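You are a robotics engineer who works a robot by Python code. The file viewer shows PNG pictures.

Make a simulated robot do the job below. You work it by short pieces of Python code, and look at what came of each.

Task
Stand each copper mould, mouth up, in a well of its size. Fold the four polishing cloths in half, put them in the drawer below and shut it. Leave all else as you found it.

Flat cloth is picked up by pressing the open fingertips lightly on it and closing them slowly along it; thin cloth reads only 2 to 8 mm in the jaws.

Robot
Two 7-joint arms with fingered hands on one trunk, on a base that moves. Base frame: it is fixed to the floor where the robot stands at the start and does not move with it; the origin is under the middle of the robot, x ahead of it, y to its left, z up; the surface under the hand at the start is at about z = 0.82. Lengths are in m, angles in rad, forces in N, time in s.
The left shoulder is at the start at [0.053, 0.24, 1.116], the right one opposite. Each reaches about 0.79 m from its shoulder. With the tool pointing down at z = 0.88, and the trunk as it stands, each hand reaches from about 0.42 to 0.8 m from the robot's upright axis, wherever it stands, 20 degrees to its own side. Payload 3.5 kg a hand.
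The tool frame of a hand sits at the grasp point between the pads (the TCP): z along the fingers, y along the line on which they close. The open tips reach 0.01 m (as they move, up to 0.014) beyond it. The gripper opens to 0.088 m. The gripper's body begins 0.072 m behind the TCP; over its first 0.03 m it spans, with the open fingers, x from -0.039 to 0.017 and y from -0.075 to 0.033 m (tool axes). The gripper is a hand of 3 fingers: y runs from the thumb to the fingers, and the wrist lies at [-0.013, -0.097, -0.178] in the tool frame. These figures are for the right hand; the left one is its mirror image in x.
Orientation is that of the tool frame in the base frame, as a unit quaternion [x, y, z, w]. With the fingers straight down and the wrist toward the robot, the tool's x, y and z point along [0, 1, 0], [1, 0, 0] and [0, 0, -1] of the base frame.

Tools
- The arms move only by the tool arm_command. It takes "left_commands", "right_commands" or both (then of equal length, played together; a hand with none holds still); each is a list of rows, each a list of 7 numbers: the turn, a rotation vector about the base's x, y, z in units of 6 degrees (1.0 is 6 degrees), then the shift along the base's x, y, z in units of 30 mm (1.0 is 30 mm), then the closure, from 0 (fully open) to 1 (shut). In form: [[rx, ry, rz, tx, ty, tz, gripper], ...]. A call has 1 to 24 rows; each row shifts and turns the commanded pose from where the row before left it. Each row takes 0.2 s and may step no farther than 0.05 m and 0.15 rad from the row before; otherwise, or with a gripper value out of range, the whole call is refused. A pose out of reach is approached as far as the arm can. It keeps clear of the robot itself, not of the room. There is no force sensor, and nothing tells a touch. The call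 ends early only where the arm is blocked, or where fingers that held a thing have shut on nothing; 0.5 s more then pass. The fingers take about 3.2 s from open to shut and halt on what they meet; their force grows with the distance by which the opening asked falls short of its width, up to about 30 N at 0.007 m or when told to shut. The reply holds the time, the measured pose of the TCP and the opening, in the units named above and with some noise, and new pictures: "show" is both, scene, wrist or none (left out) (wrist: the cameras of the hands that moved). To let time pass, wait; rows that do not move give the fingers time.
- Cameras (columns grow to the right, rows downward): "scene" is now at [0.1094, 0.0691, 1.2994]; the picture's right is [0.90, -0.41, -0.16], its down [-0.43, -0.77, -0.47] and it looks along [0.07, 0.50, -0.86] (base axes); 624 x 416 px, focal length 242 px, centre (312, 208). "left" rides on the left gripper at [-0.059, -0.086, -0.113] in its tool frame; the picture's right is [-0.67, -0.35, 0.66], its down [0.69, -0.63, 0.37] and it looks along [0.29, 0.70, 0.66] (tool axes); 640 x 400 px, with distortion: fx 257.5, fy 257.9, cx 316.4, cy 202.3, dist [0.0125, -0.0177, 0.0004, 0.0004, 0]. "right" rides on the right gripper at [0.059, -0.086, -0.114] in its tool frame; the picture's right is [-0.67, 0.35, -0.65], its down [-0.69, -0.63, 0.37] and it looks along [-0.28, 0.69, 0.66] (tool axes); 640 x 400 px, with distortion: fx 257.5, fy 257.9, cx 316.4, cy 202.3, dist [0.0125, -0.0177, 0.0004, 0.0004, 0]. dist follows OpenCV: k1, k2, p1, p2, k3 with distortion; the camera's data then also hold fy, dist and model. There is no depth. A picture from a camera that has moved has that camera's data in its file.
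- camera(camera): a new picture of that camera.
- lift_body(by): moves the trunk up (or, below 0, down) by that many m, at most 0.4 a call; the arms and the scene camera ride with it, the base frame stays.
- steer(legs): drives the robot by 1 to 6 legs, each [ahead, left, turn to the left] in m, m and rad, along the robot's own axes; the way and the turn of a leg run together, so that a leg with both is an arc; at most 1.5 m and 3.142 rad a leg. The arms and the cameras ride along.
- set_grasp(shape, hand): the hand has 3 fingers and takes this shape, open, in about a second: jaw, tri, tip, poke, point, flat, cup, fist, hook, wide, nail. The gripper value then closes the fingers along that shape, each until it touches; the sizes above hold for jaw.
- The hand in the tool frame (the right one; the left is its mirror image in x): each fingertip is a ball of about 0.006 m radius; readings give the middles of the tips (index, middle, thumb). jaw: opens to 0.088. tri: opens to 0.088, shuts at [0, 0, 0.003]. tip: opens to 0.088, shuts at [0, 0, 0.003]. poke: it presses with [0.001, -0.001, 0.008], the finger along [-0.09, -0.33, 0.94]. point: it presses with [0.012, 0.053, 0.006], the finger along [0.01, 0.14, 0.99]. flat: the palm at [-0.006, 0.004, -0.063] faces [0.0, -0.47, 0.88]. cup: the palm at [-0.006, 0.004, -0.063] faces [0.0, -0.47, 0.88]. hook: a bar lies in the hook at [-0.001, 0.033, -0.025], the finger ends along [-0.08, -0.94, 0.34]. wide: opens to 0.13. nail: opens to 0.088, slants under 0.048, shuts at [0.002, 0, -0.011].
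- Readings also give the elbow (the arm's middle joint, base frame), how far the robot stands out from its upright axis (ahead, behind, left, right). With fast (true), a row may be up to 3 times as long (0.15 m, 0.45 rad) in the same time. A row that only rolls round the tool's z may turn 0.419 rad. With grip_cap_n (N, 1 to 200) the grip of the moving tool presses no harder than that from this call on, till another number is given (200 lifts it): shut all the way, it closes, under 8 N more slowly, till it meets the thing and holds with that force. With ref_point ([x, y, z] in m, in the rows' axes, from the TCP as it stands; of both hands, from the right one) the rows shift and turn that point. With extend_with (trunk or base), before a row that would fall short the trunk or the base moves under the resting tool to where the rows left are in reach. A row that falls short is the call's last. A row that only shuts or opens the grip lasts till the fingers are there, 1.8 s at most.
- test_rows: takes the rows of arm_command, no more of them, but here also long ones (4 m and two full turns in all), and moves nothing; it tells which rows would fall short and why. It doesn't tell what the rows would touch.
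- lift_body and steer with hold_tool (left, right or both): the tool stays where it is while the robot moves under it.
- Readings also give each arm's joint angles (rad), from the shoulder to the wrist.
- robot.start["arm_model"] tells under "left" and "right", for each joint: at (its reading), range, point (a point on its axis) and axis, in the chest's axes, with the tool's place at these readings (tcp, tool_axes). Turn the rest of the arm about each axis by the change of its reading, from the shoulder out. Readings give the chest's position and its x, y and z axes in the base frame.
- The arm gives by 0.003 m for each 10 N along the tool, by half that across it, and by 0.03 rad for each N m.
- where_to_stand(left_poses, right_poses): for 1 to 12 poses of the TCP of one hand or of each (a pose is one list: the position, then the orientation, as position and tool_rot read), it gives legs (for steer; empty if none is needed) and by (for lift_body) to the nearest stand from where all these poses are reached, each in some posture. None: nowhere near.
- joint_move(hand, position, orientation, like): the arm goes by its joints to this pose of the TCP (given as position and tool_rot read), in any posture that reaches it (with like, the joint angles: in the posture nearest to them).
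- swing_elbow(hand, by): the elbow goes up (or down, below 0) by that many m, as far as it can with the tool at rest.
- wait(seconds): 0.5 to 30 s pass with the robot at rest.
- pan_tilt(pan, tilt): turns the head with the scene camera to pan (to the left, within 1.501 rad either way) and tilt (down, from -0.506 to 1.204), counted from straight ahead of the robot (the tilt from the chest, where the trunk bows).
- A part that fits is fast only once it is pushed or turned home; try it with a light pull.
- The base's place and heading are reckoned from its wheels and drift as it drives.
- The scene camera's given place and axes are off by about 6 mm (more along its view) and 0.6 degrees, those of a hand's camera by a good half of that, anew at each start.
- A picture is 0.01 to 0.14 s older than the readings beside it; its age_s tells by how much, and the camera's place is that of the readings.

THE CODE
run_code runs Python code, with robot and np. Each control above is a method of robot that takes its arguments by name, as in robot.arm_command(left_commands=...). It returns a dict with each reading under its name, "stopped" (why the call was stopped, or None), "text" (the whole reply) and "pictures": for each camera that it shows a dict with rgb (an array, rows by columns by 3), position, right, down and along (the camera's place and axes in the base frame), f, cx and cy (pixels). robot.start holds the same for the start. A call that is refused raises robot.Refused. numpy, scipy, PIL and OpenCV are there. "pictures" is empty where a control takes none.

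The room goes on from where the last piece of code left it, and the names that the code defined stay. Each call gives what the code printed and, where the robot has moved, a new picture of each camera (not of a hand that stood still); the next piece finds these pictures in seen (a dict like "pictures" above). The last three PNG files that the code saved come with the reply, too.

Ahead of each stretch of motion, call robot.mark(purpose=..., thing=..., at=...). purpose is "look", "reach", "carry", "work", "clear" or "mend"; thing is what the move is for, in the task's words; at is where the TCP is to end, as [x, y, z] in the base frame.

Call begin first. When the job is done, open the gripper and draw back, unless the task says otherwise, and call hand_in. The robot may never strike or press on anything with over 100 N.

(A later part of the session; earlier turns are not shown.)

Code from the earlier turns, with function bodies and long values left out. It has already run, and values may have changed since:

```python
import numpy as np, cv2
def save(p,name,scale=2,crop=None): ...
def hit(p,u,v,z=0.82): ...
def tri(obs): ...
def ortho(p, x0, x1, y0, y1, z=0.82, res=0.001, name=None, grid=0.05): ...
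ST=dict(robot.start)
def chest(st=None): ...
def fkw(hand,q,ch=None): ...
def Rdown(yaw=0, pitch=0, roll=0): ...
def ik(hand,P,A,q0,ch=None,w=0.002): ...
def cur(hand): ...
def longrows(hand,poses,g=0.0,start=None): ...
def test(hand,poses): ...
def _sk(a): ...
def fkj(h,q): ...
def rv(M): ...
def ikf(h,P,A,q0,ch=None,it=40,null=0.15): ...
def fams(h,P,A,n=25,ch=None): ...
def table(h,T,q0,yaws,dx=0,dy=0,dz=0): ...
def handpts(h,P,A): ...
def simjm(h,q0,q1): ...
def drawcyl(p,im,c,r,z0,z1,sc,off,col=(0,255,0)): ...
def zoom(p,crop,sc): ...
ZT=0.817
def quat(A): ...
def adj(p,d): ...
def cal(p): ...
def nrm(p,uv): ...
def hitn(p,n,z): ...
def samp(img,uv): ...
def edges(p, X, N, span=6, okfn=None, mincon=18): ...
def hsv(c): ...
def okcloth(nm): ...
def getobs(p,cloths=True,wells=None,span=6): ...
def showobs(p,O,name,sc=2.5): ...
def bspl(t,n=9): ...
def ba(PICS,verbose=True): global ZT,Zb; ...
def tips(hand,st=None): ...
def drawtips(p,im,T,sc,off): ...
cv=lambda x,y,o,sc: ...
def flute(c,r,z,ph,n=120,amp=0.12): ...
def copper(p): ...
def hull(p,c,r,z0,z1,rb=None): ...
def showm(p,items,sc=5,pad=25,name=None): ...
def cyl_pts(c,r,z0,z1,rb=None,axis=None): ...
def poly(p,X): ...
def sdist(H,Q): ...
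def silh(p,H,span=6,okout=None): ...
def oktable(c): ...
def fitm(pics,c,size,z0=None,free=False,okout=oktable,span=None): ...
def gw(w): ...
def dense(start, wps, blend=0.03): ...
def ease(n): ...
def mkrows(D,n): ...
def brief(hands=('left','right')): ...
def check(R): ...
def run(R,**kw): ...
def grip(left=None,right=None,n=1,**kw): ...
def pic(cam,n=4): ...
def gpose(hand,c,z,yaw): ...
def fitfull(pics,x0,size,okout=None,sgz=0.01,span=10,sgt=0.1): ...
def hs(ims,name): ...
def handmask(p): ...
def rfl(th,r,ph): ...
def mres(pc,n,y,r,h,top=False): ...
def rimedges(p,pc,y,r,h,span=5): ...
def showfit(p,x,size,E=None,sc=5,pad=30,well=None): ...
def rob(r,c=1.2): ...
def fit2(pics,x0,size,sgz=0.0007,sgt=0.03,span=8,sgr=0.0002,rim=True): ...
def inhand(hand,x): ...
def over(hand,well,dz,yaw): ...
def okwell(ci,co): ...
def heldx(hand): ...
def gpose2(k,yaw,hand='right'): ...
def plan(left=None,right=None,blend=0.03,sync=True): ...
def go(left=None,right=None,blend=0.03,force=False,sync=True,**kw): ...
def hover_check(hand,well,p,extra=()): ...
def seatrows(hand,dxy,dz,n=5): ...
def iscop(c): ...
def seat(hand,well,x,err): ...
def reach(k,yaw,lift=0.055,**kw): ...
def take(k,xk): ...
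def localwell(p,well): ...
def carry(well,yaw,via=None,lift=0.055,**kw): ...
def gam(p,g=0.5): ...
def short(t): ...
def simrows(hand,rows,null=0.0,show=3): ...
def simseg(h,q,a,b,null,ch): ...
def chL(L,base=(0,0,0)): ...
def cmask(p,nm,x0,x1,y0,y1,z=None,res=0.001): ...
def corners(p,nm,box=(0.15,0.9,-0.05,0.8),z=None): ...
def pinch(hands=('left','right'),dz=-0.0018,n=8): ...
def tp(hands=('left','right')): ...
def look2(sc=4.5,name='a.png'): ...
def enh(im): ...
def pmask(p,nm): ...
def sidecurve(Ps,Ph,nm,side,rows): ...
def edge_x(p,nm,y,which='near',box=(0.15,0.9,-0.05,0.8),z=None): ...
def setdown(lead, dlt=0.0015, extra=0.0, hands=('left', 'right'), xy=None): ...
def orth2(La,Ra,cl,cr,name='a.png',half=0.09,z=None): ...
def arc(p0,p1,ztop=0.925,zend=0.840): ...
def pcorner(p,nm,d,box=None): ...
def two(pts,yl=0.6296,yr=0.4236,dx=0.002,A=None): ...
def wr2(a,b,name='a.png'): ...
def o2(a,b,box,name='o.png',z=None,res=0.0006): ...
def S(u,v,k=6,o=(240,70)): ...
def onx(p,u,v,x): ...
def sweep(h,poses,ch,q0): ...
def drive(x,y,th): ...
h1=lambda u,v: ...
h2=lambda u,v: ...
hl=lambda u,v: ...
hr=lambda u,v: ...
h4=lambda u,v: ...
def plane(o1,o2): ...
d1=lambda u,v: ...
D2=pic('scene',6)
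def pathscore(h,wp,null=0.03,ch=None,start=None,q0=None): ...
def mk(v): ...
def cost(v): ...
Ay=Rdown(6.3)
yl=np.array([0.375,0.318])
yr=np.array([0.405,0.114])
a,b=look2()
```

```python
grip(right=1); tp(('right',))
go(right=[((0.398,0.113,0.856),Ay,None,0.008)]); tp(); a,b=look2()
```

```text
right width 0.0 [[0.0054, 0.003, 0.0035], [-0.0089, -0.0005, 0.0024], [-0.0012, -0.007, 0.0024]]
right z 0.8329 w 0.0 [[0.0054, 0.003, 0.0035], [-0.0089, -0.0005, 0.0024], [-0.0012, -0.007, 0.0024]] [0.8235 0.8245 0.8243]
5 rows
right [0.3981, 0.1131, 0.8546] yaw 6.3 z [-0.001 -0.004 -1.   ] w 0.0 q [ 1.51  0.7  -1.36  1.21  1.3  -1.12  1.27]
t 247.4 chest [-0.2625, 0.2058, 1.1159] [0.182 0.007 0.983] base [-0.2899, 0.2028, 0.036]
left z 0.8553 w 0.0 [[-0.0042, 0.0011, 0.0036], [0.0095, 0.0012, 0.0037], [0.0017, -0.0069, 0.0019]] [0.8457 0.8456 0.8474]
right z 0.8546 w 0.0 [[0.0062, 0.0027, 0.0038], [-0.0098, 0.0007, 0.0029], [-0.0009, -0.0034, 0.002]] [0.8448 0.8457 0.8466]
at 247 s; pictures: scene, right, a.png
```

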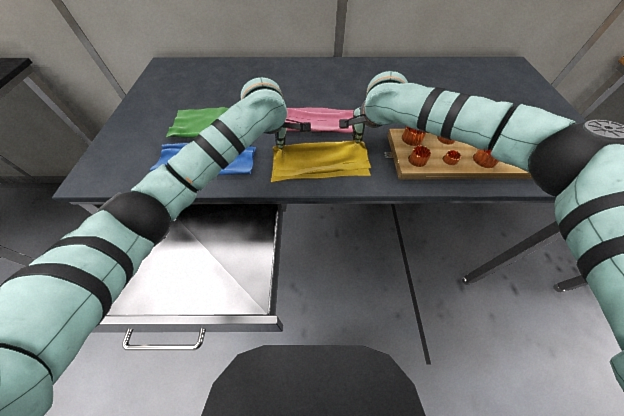

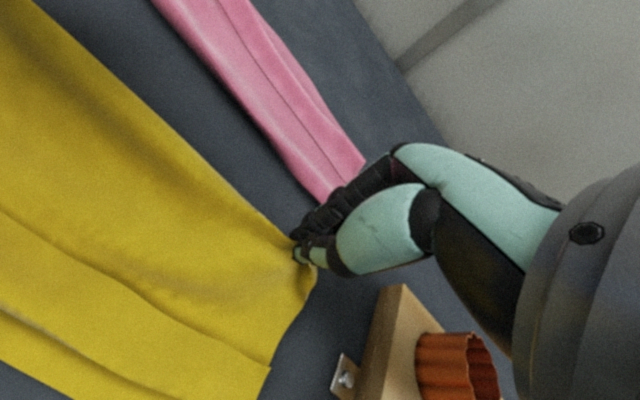

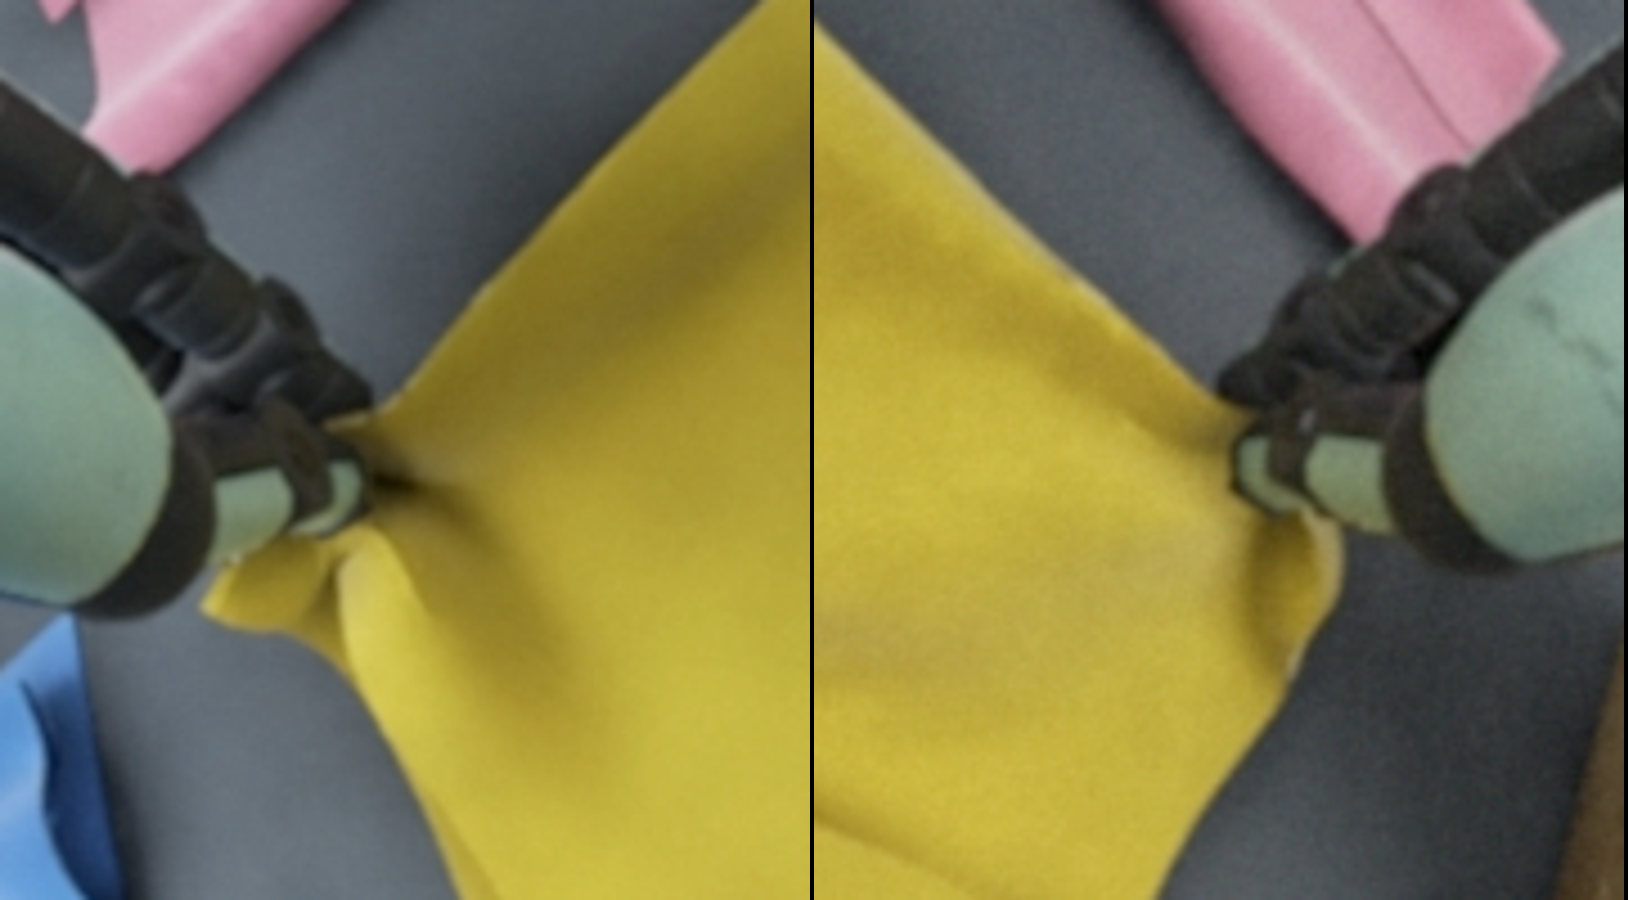

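```python
robot.mark(purpose='carry',thing='polishing cloth',at=[0.1,0.535,0.68])
A=Rdown(2.2)
def pair(c,w=0.208,yaw=2.2):
    n=np.array([-np.sin(np.radians(yaw)),np.cos(np.radians(yaw)),0]); c=np.array(c,float); return c+n*w/2,c-n*w/2
def both(pts,w=0.208):
    L=[];R=[]
    for c,yaw,pit,s in pts:
        l,r=pair(c,w,yaw); B=Rdown(yaw,pit); L.append((l,B,None,s)); R.append((r,B,None,s))
    return dict(left=L,right=R)
go(**both([((0.345,0.214,0.955),5,0,0.025),((0.30,0.212,0.985),3.5,0,0.025),((0.24,0.21,0.985),2.2,0,0.025)]))
sc=pic('scene',3); a=pic('left',3); b=pic('right',3); save(sc,'s.png',6,crop=(240,90,400,210)); wr2(a,b)
```

```text
11 rows
left [0.2359, 0.314, 0.9849] yaw 2.3 z [ 0.004 -0.001 -1.   ] w 0.0 q [ 1.2   0.59 -0.58  1.96  1.61 -2.48  2.  ]
right [0.2441, 0.1054, 0.9844] yaw 2.4 z [ 0.007  0.004 -1.   ] w 0.0 q [ 1.75  1.08 -1.36  2.03  1.57 -1.59  1.9 ]
t 250.0 chest [-0.2633, 0.2057, 1.1153] [0.182 0.007 0.983] base [-0.2899, 0.2028, 0.036]
at 251 s; pictures: scene, right, left, s.png, a.png
```

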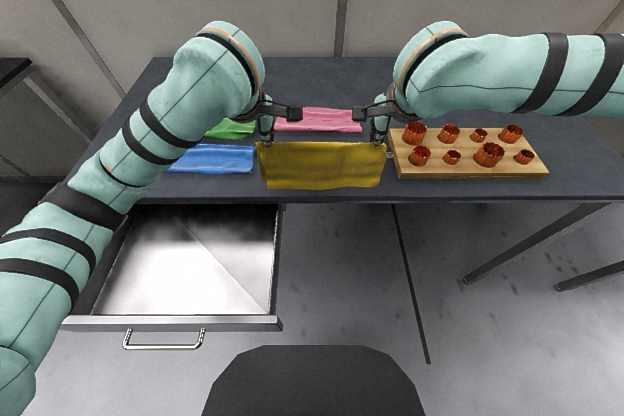

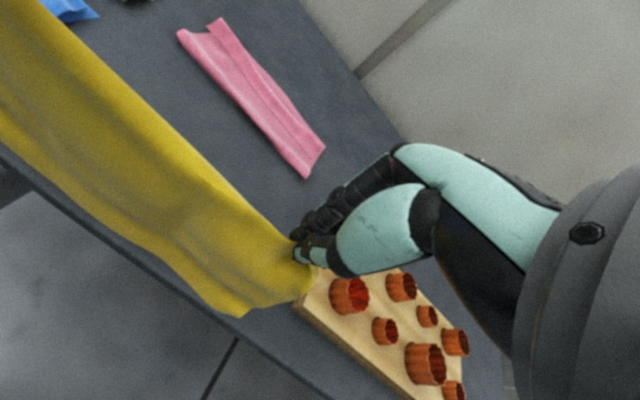

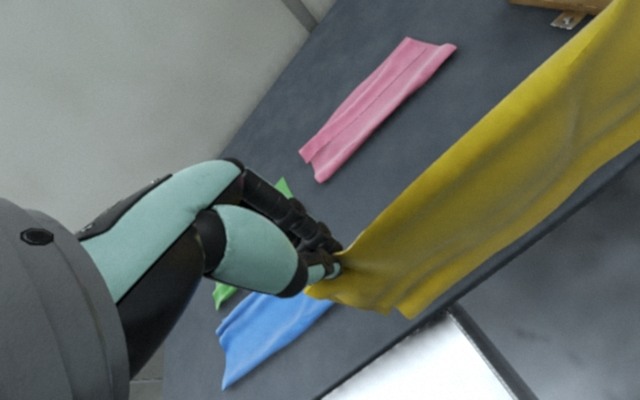

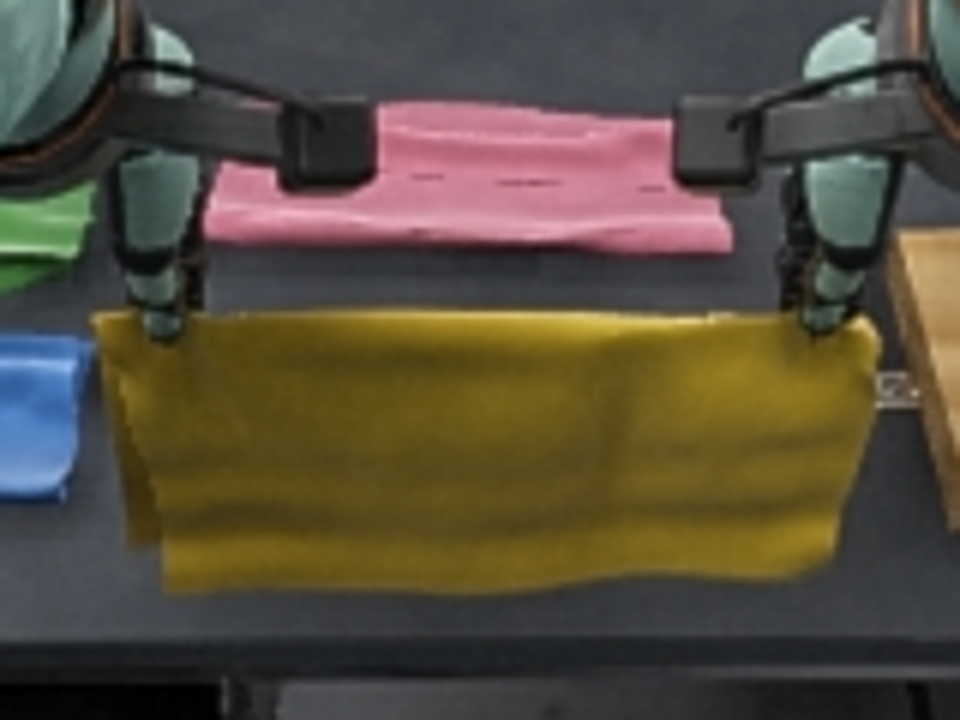

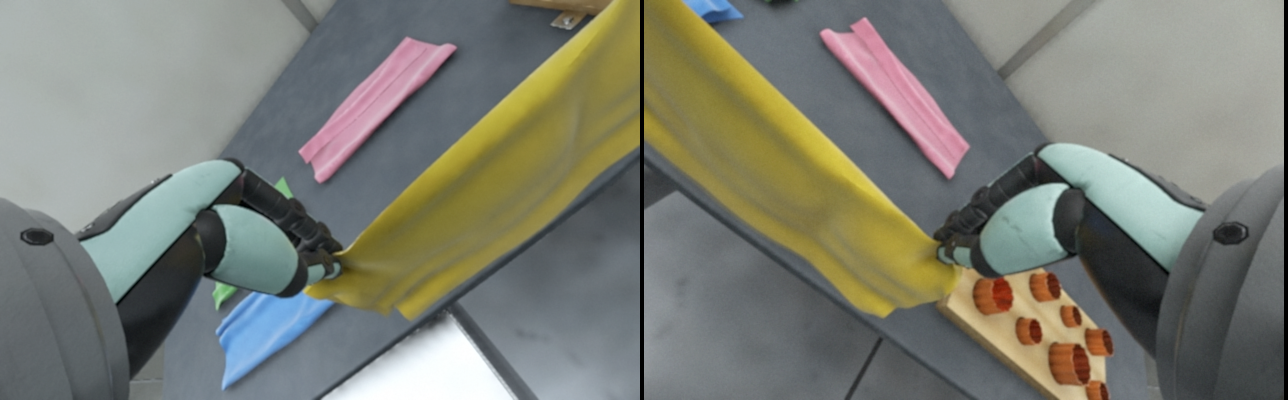

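```python
s6=lambda u,v,o=(240,90):(cal(sc),*S(u,v,6,o))
save(gam(a,0.8),'a.png',6,crop=(290,240,450,340)); save(gam(b,0.8),'b.png',6,crop=(180,240,340,340))
print('nearL',tri([s6(166,595),(cal(a),410,320)])); print('farL',tri([s6(129,549),(cal(a),386,314)]))
print('nearR',tri([s6(834,552),(cal(b),252,308)]),tri([s6(790,579),(cal(b),238,318)]))
for uv in ((166,595),(129,549),(470,596),(660,573),(790,579),(834,552)): print(uv,onx(*s6(*uv),0.24).round(3))
```

```text
nearL (array([0.2169, 0.3323, 0.8561]), [array([-0.5, -0.2]), array([ 1.3, -0.5])])
farL (array([0.2284, 0.3454, 0.869 ]), [array([-0.2, -0.1]), array([ 0.4, -0.1])])
nearR (array([0.2408, 0.0708, 0.8674]), [array([ 1.3, -0.5]), array([-3.2, -1.3])]) (array([0.2226, 0.0858, 0.8759]), [array([ 3.7, -1.3]), array([-9.8, -3.7])])
(166, 595) [0.24  0.339 0.825]
(129, 549) [0.24  0.349 0.855]
(470, 596) [0.24  0.213 0.831]
(660, 573) [0.24  0.139 0.85 ]
(790, 579) [0.24  0.087 0.849]
(834, 552) [0.24  0.074 0.867]
at 251 s; pictures: a.png, b.png
```

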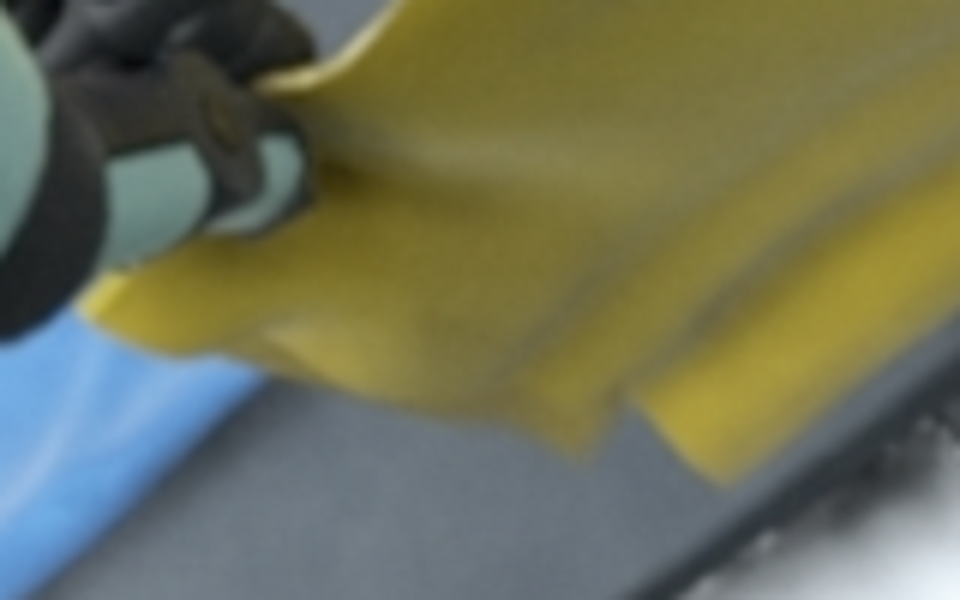

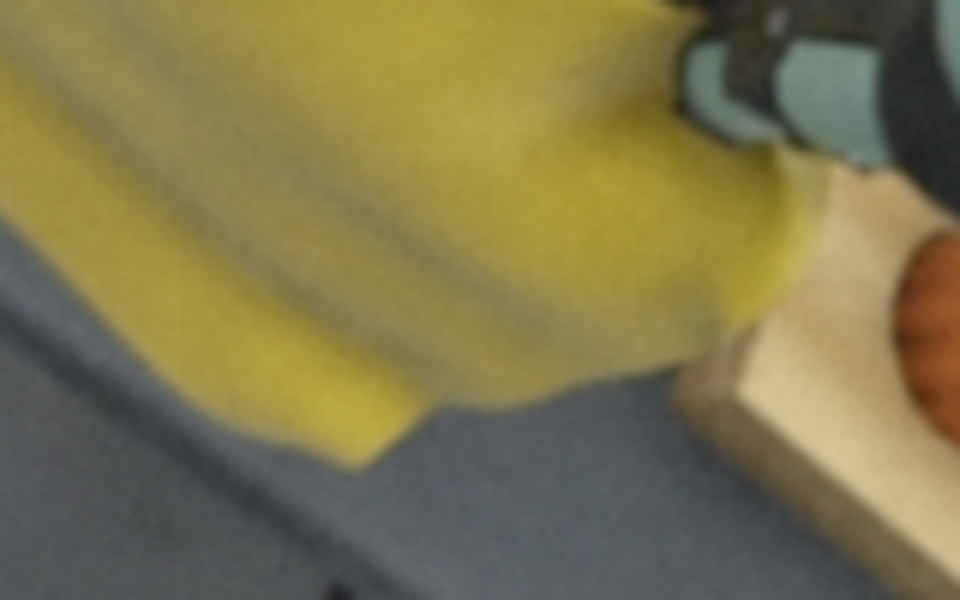

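```python
for base in [(-0.36,0.517,0.04),(-0.40,0.515,0.04)]:
    for h,sg_ in (('left',1),('right',-1)):
        pts=[((0.14,0.535,0.985),0),((0.03,0.533,0.89),-15),((-0.015,0.531,0.82),-20),((0.035,0.533,0.772),-17),((0.16,0.538,0.683),0)]
        poses=[(pair(c,0.208,2.4)[0 if h=='left' else 1],Rdown(2.4,p)) for c,p in pts]
        o=sweep(h,poses,chL(0,base),ST[h+'_joint angles']); print(base,h,[(round(r[1],3),round(r[2],2)) for r in o],[r[3][3][2].round(2) for r in o])
drive(-0.40,0.515,0.041)
D3=pic('scene',5); a=pic('left',3); b=pic('right',3); save(gam(D3,0.8),'s.png',2)
```

```text
(-0.36, 0.517, 0.04) left [(np.float64(0.0), np.float64(0.41)), (np.float64(0.0), np.float64(0.19)), (np.float64(0.0), np.float64(0.16)), (np.float64(0.0), np.float64(0.37)), (np.float64(0.0), np.float64(0.89))] [np.float64(1.1), np.float64(1.07), np.float64(1.02), np.float64(0.98), np.float64(0.93)]
(-0.36, 0.517, 0.04) right [(np.float64(0.0), np.float64(0.4)), (np.float64(0.0), np.float64(0.19)), (np.float64(0.0), np.float64(0.16)), (np.float64(0.0), np.float64(0.38)), (np.float64(0.0), np.float64(0.89))] [np.float64(1.19), np.float64(1.16), np.float64(1.1), np.float64(1.07), np.float64(0.99)]
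(-0.4, 0.515, 0.04) left [(np.float64(0.0), np.float64(0.57)), (np.float64(0.0), np.float64(0.34)), (np.float64(0.0), np.float64(0.3)), (np.float64(0.0), np.float64(0.52)), (np.float64(0.0), np.float64(0.95))] [np.float64(1.08), np.float64(1.04), np.float64(1.0), np.float64(0.96), np.float64(0.92)]
(-0.4, 0.515, 0.04) right [(np.float64(0.0), np.float64(0.56)), (np.float64(0.0), np.float64(0.33)), (np.float64(0.0), np.float64(0.3)), (np.float64(0.0), np.float64(0.52)), (np.float64(0.0), np.float64(1.04))] [np.float64(1.18), np.float64(1.15), np.float64(1.1), np.float64(1.06), np.float64(0.99)]
stopped None
left [0.1208, 0.6202, 0.9853] yaw 2.6 z [ 0.001 -0.001 -1.   ] w 0.0 q [ 1.2   0.59 -0.58  1.96  1.62 -2.48  2.  ]
right [0.131, 0.4117, 0.9848] yaw 2.8 z [ 0.003  0.    -1.   ] w 0.0 q [ 1.75  1.08 -1.37  2.03  1.57 -1.6   1.9 ]
t 253.6 chest [-0.3767, 0.5083, 1.1154] [0.182 0.009 0.983] base [-0.4086, 0.5086, 0.045]
at 255 s; pictures: scene, right, left, s.png
```

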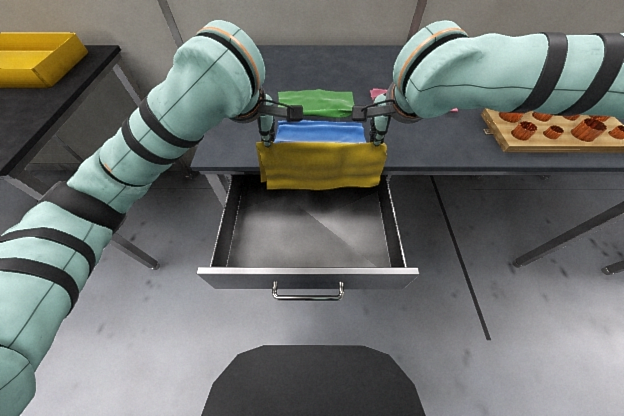

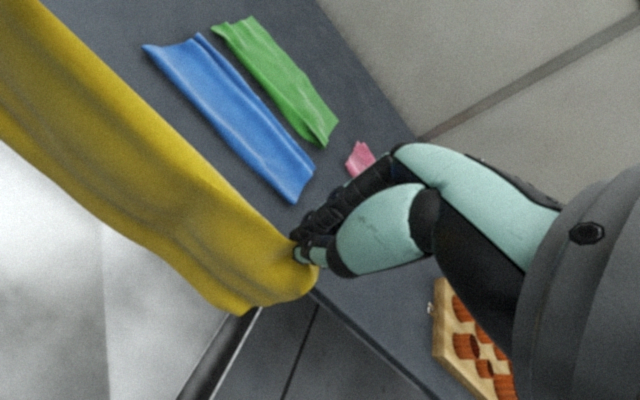

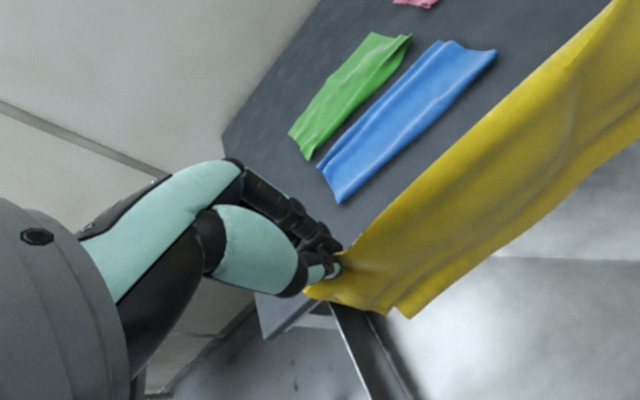

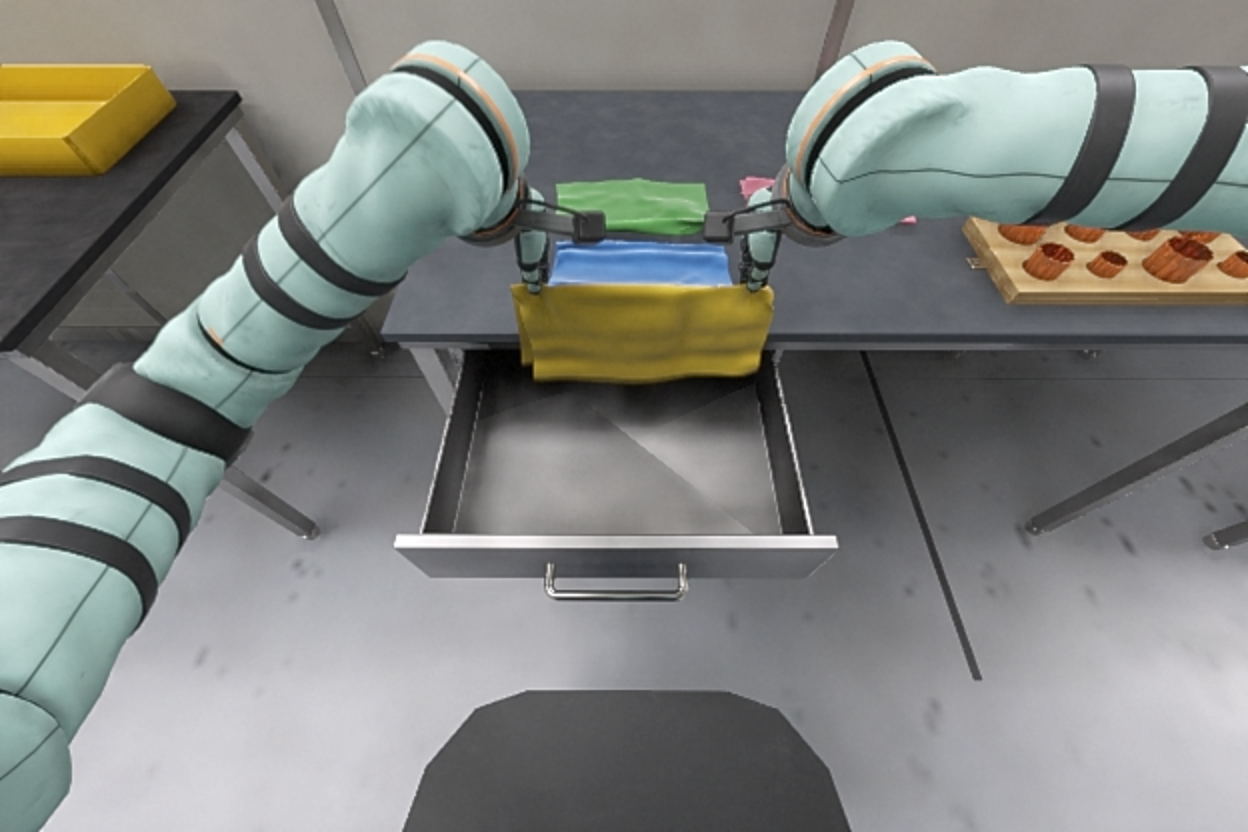

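```python
save(gam(D3,0.7),'s.png',5,crop=(180,160,440,310))
d3=lambda u,v:(cal(D3),*S(u,v,2,(0,0)))
d2=lambda u,v:(cal(D2),*S(u,v,4,(0,170)))
print('TL front',tri([d3(394,547),d2(120,612)])); print('TR front',tri([d3(838,548),d2(1110,612)]))
for nm,uv,z in (('back L',(399,534),0.777),('back R',(835,536),0.777),('Lwall near',(422,533),0.765),('Lwall far',(464,351),0.765),('Rwall near',(812,534),0.765),('Rwall far',(774,362),0.765),('table L',(382,334),ZT),('table R',(900,335),ZT),('table R',(1200,335),ZT)):
    print(nm,hit(*d3(*uv),z).round(4))
for z in (0.655,0.665,0.675): print(z,hit(*d3(455,532),z).round(4),hit(*d3(781,533),z).round(4),hit(*d3(480,390),z).round(4),hit(*d3(757,392),z).round(4))
```

```text
TL front (array([-0.0768,  0.7796,  0.7732]), [array([-0. , -0.2]), array([-0. ,  0.2])])
TR front (array([-0.0542,  0.2865,  0.7711]), [array([0.2, 0.4]), array([-0.1, -0.5])])
back L [-0.0635  0.7765  0.777 ]
back R [-0.0418  0.29    0.777 ]
Lwall near [-0.0571  0.7565  0.765 ]
Lwall far [0.2163 0.7718 0.765 ]
Rwall near [-0.0362  0.3107  0.765 ]
Rwall far [0.2175 0.3238 0.765 ]
table L [0.1928 0.8612 0.8214]
table R [0.2245 0.1707 0.8214]
table R [ 0.2439 -0.2277  0.8214]
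0.655 [-0.0162  0.7609  0.655 ] [0.0046 0.3114 0.655 ] [0.2268 0.7783 0.655 ] [0.2451 0.3204 0.655 ]
0.665 [-0.0196  0.7571  0.665 ] [0.0009 0.3146 0.665 ] [0.2196 0.7742 0.665 ] [0.2376 0.3234 0.665 ]
0.675 [-0.023   0.7533  0.675 ] [-0.0029  0.3177  0.675 ] [0.2124 0.7702 0.675 ] [0.2301 0.3264 0.675 ]
at 255 s; pictures: s.png
```

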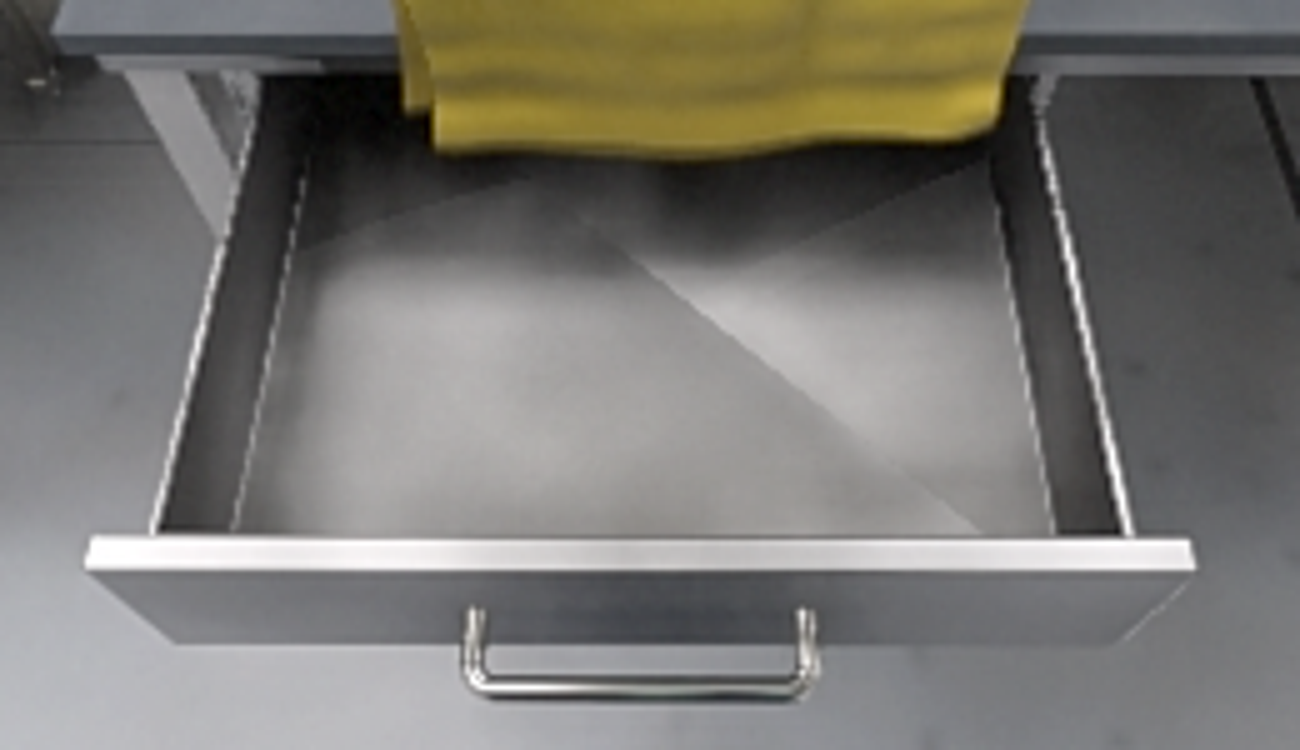

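```python
d3z=lambda u,v:(cal(D3),*S(u,v,5,(180,160)))
def lineat(pl,x):
    M=np.array([[p[0][1],p[0][2]] for p in pl]); bb=np.array([p[1]-p[0][0]*x for p in pl]); return np.linalg.lstsq(M,bb,rcond=None)[0].round(4)
for nm,pl in (('L junction',[plane(d2(368,574),d2(548,190)),plane(d3z(234,530),d3z(303,180))]),('L top',[plane(d2(214,574),d2(444,150)),plane(d3z(156,530),d3z(258,90))]),('R top',[plane(d2(1076,570),d2(1112,150)),plane(d3z(1130,533),d3z(1040,110))])):
    print(nm,[lineat(pl,x) for x in (0,0.1,0.2)])
save(gam(a,0.7),'a.png',4,crop=(250,240,450,400)); save(gam(b,0.7),'b.png',4,crop=(140,260,340,400))
```

```text
L junction [array([0.7611, 0.6634]), array([0.7674, 0.6608]), array([0.7737, 0.6582])]
L top [array([0.7635, 0.7566]), array([0.7694, 0.7556]), array([0.7754, 0.7545])]
R top [array([0.3099, 0.7587]), array([0.3147, 0.7597]), array([0.3194, 0.7608])]
at 255 s; pictures: a.png, b.png
```

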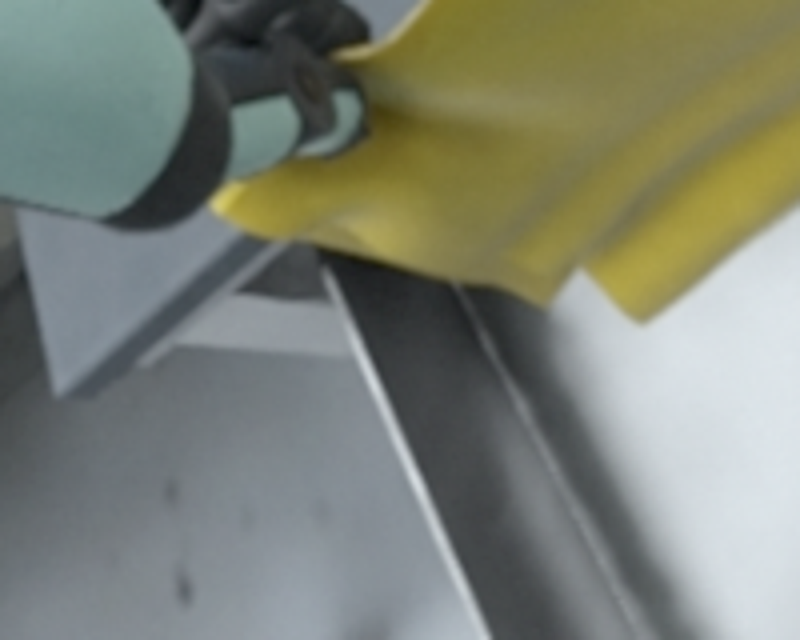

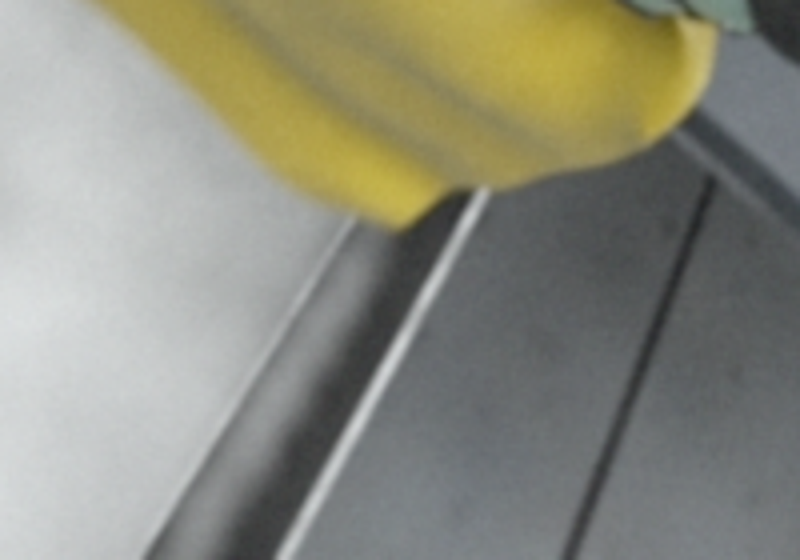

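```python
ZF=0.661
def dc(x,z): return (x,0.5355+0.05*x,z)
go(**both([(dc(0.05,0.91),2.6,-10,0.03),(dc(-0.002,0.835),2.6,-18,0.025),(dc(-0.004,0.797),2.6,-18,0.015)]))
sc=pic('scene',3); a=pic('left',3); b=pic('right',3); save(gam(sc,0.8),'s.png',5,crop=(200,170,420,310)); wr2(a,b)
```

```text
11 rows
left [-0.0093, 0.639, 0.7977] yaw 2.6 z [-0.307 -0.012 -0.952] w 0.0 q [ 0.75  0.66 -0.77  2.17  1.44 -2.29  2.  ]
right [0.0011, 0.4314, 0.7974] yaw 2.3 z [-0.306 -0.013 -0.952] w 0.0 q [ 1.47  0.88 -1.57  2.16  1.39 -1.57  2.2 ]
t 257.9 chest [-0.3768, 0.5077, 1.115] [0.182 0.008 0.983] base [-0.4086, 0.5084, 0.045]
at 258 s; pictures: scene, right, left, s.png, a.png
```

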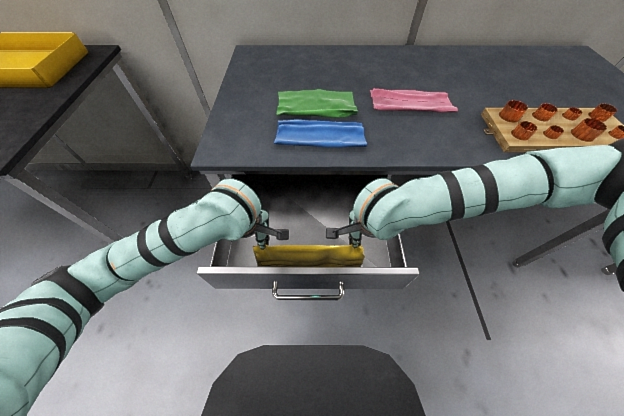

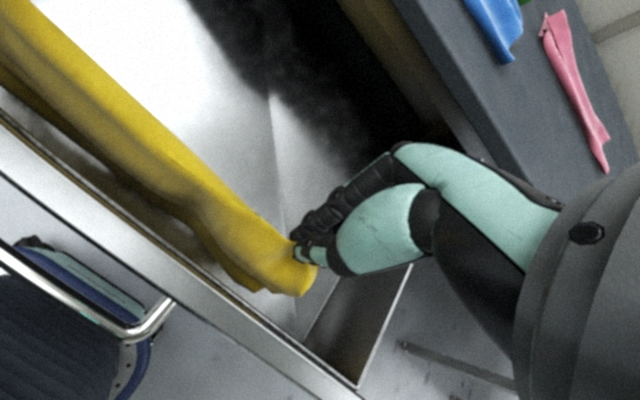

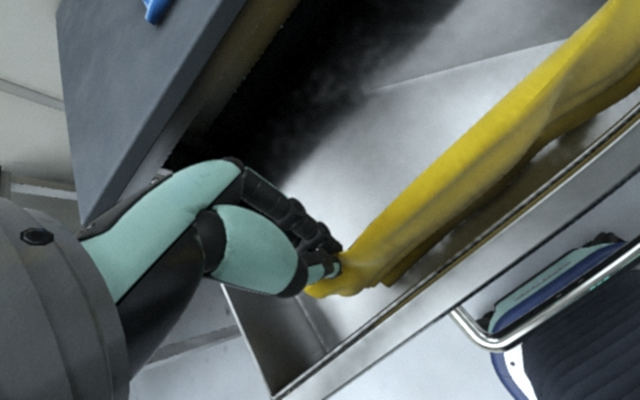

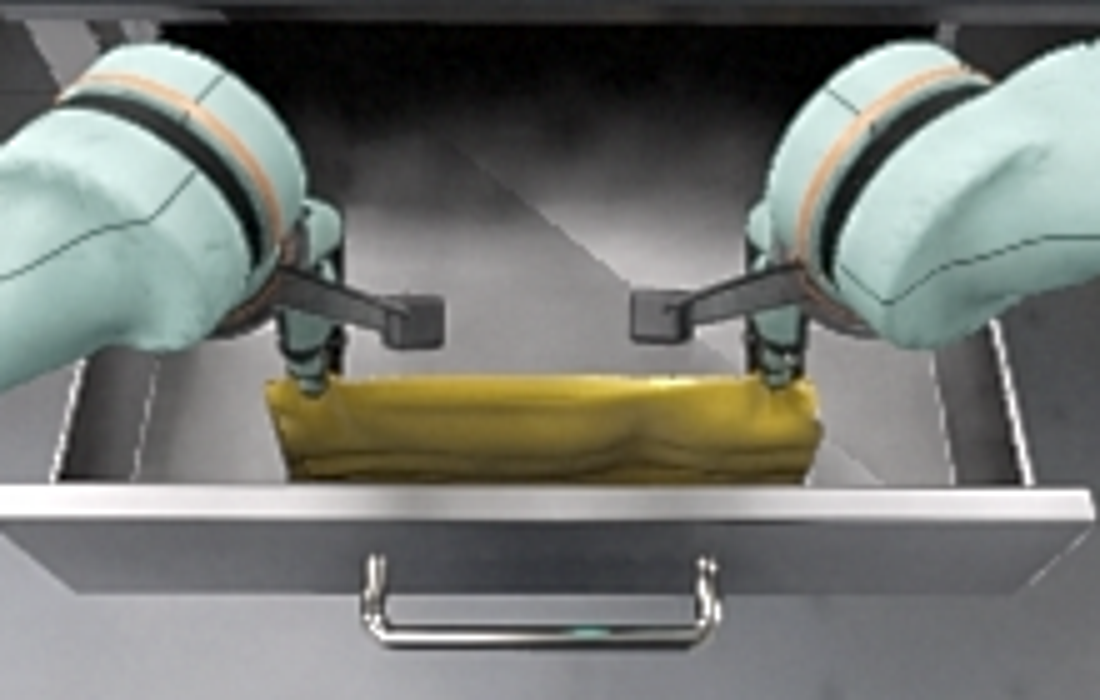

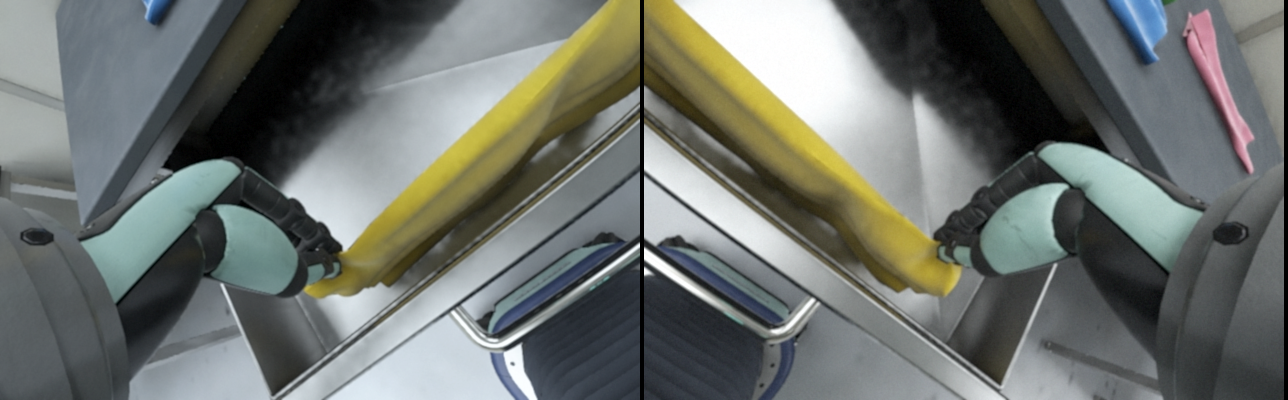

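```python
go(**both([(dc(0.010,0.777),2.6,-17,0.012),(dc(0.052,0.764),2.6,-14,0.015),(dc(0.12,0.708),2.6,-6,0.02),(dc(0.156,0.681),2.6,-2,0.012)]),blend=0.015)
tp(); sc=pic('scene',3); a=pic('left',3); b=pic('right',3); save(gam(sc,0.8),'s.png',5,crop=(200,150,420,300)); wr2(a,b)
```

```text
15 rows
left [0.1523, 0.6465, 0.6815] yaw 2.7 z [-0.037 -0.004 -0.999] w 0.0 q [ 0.8   0.5  -0.86  1.46  0.66 -1.36  1.38]
right [0.1602, 0.4393, 0.6807] yaw 2.9 z [-0.038 -0.005 -0.999] w 0.0 q [ 1.26  0.62 -1.57  1.45  0.85 -1.14  1.86]
t 261.8 chest [-0.3765, 0.5077, 1.1153] [0.182 0.009 0.983] base [-0.4086, 0.5084, 0.045]
left z 0.6815 w 0.0 [[-0.0042, 0.0011, 0.0036], [0.0095, 0.0012, 0.0037], [0.0017, -0.0069, 0.0019]] [0.6719 0.6717 0.6739]
right z 0.6807 w 0.0 [[0.0058, 0.001, 0.0024], [-0.0098, 0.0007, 0.0029], [-0.0005, -0.0043, 0.0013]] [0.6722 0.6718 0.6736]
at 262 s; pictures: scene, right, left, s.png, a.png
```

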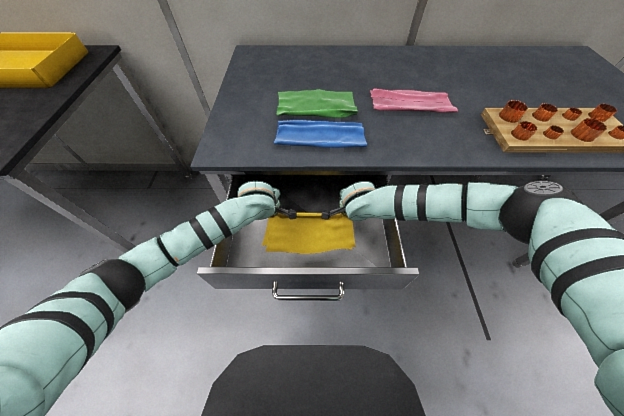

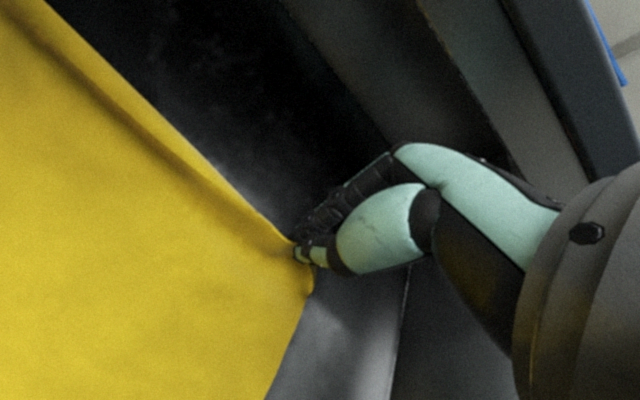

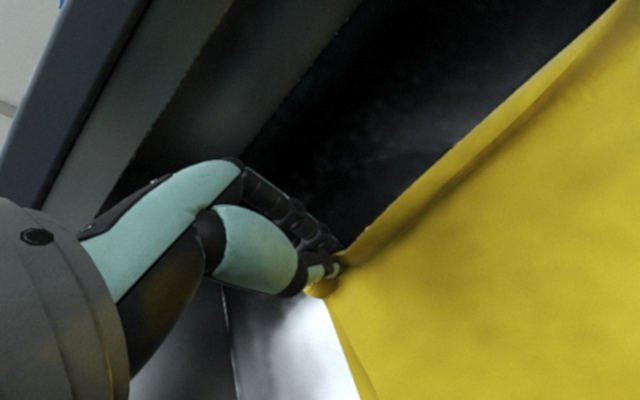

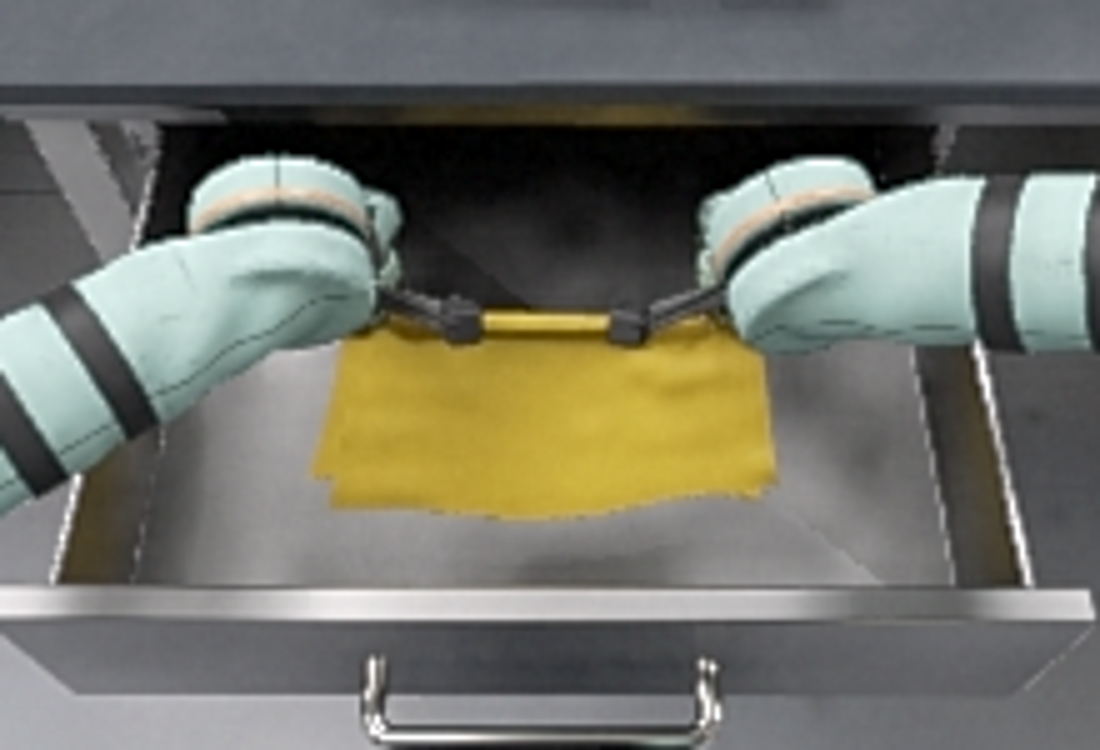

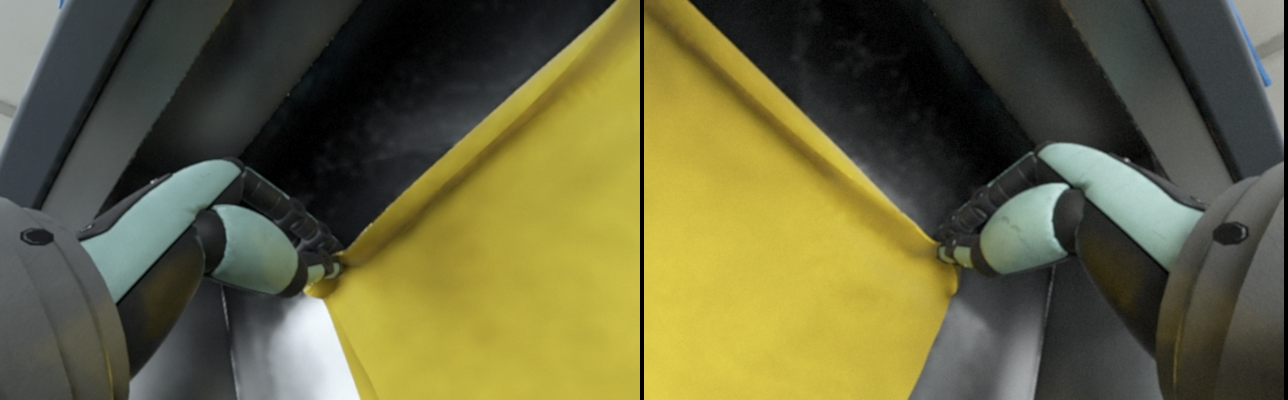

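```python
print({nm:corners(cal(sc),nm,box=(0.22,0.62,0.36,0.72),z=ZT+0.004)[0] for nm in ('blue','green')})
robot.mark(purpose='clear',thing='polishing cloth',at=[0.125,0.54,0.86])
grip(gw(0.03),gw(0.03))
bl=np.array([0.286,0.631]); br=np.array([0.289,0.425]); Ab=Rdown(1.0,1.5)
W=both([(dc(0.150,0.71),2.6,0,0.02),(dc(0.135,0.80),2.6,0,0.04),(dc(0.15,0.87),2.6,0,0.04)])
go(**W)
Y1=pic('scene',4); save(gam(Y1,0.8),'s.png',5,crop=(200,150,420,300))
ortho(cal(Y1),-0.02,0.22,0.36,0.72,z=ZF+0.004,res=0.0005,name='o.png',grid=0.02)
```

```text
{'blue': {'NL': array([0.281, 0.655]), 'NR': array([0.287, 0.391]), 'FR': array([0.386, 0.404]), 'FL': array([0.375, 0.655])}, 'green': {'NL': array([0.409, 0.66 ]), 'NR': array([0.421, 0.438]), 'FR': array([0.547, 0.432]), 'FL': array([0.536, 0.668])}}
left width 0.0309 [[-0.0047, 0.0211, 0.0024], [0.008, 0.021, 0.0024], [-0.0004, -0.0215, 0.0029]]
right width 0.0314 [[0.0047, 0.0215, 0.0023], [-0.0092, 0.0216, 0.0032], [-0.0002, -0.0219, 0.0018]]
7 rows
left [0.145, 0.6473, 0.8698] yaw 2.6 z [-0.003 -0.    -1.   ] w 0.0314 q [ 0.94  0.59 -0.62  1.87  1.12 -2.01  1.59]
right [0.156, 0.4399, 0.8694] yaw 2.6 z [-0.     0.003 -1.   ] w 0.0314 q [ 1.54  0.87 -1.43  1.86  1.25 -1.48  1.93]
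t 265.6 chest [-0.3761, 0.5077, 1.1152] [0.183 0.009 0.983] base [-0.4086, 0.5084, 0.045]
at 266 s; pictures: scene, right, left, s.png, o.png
```

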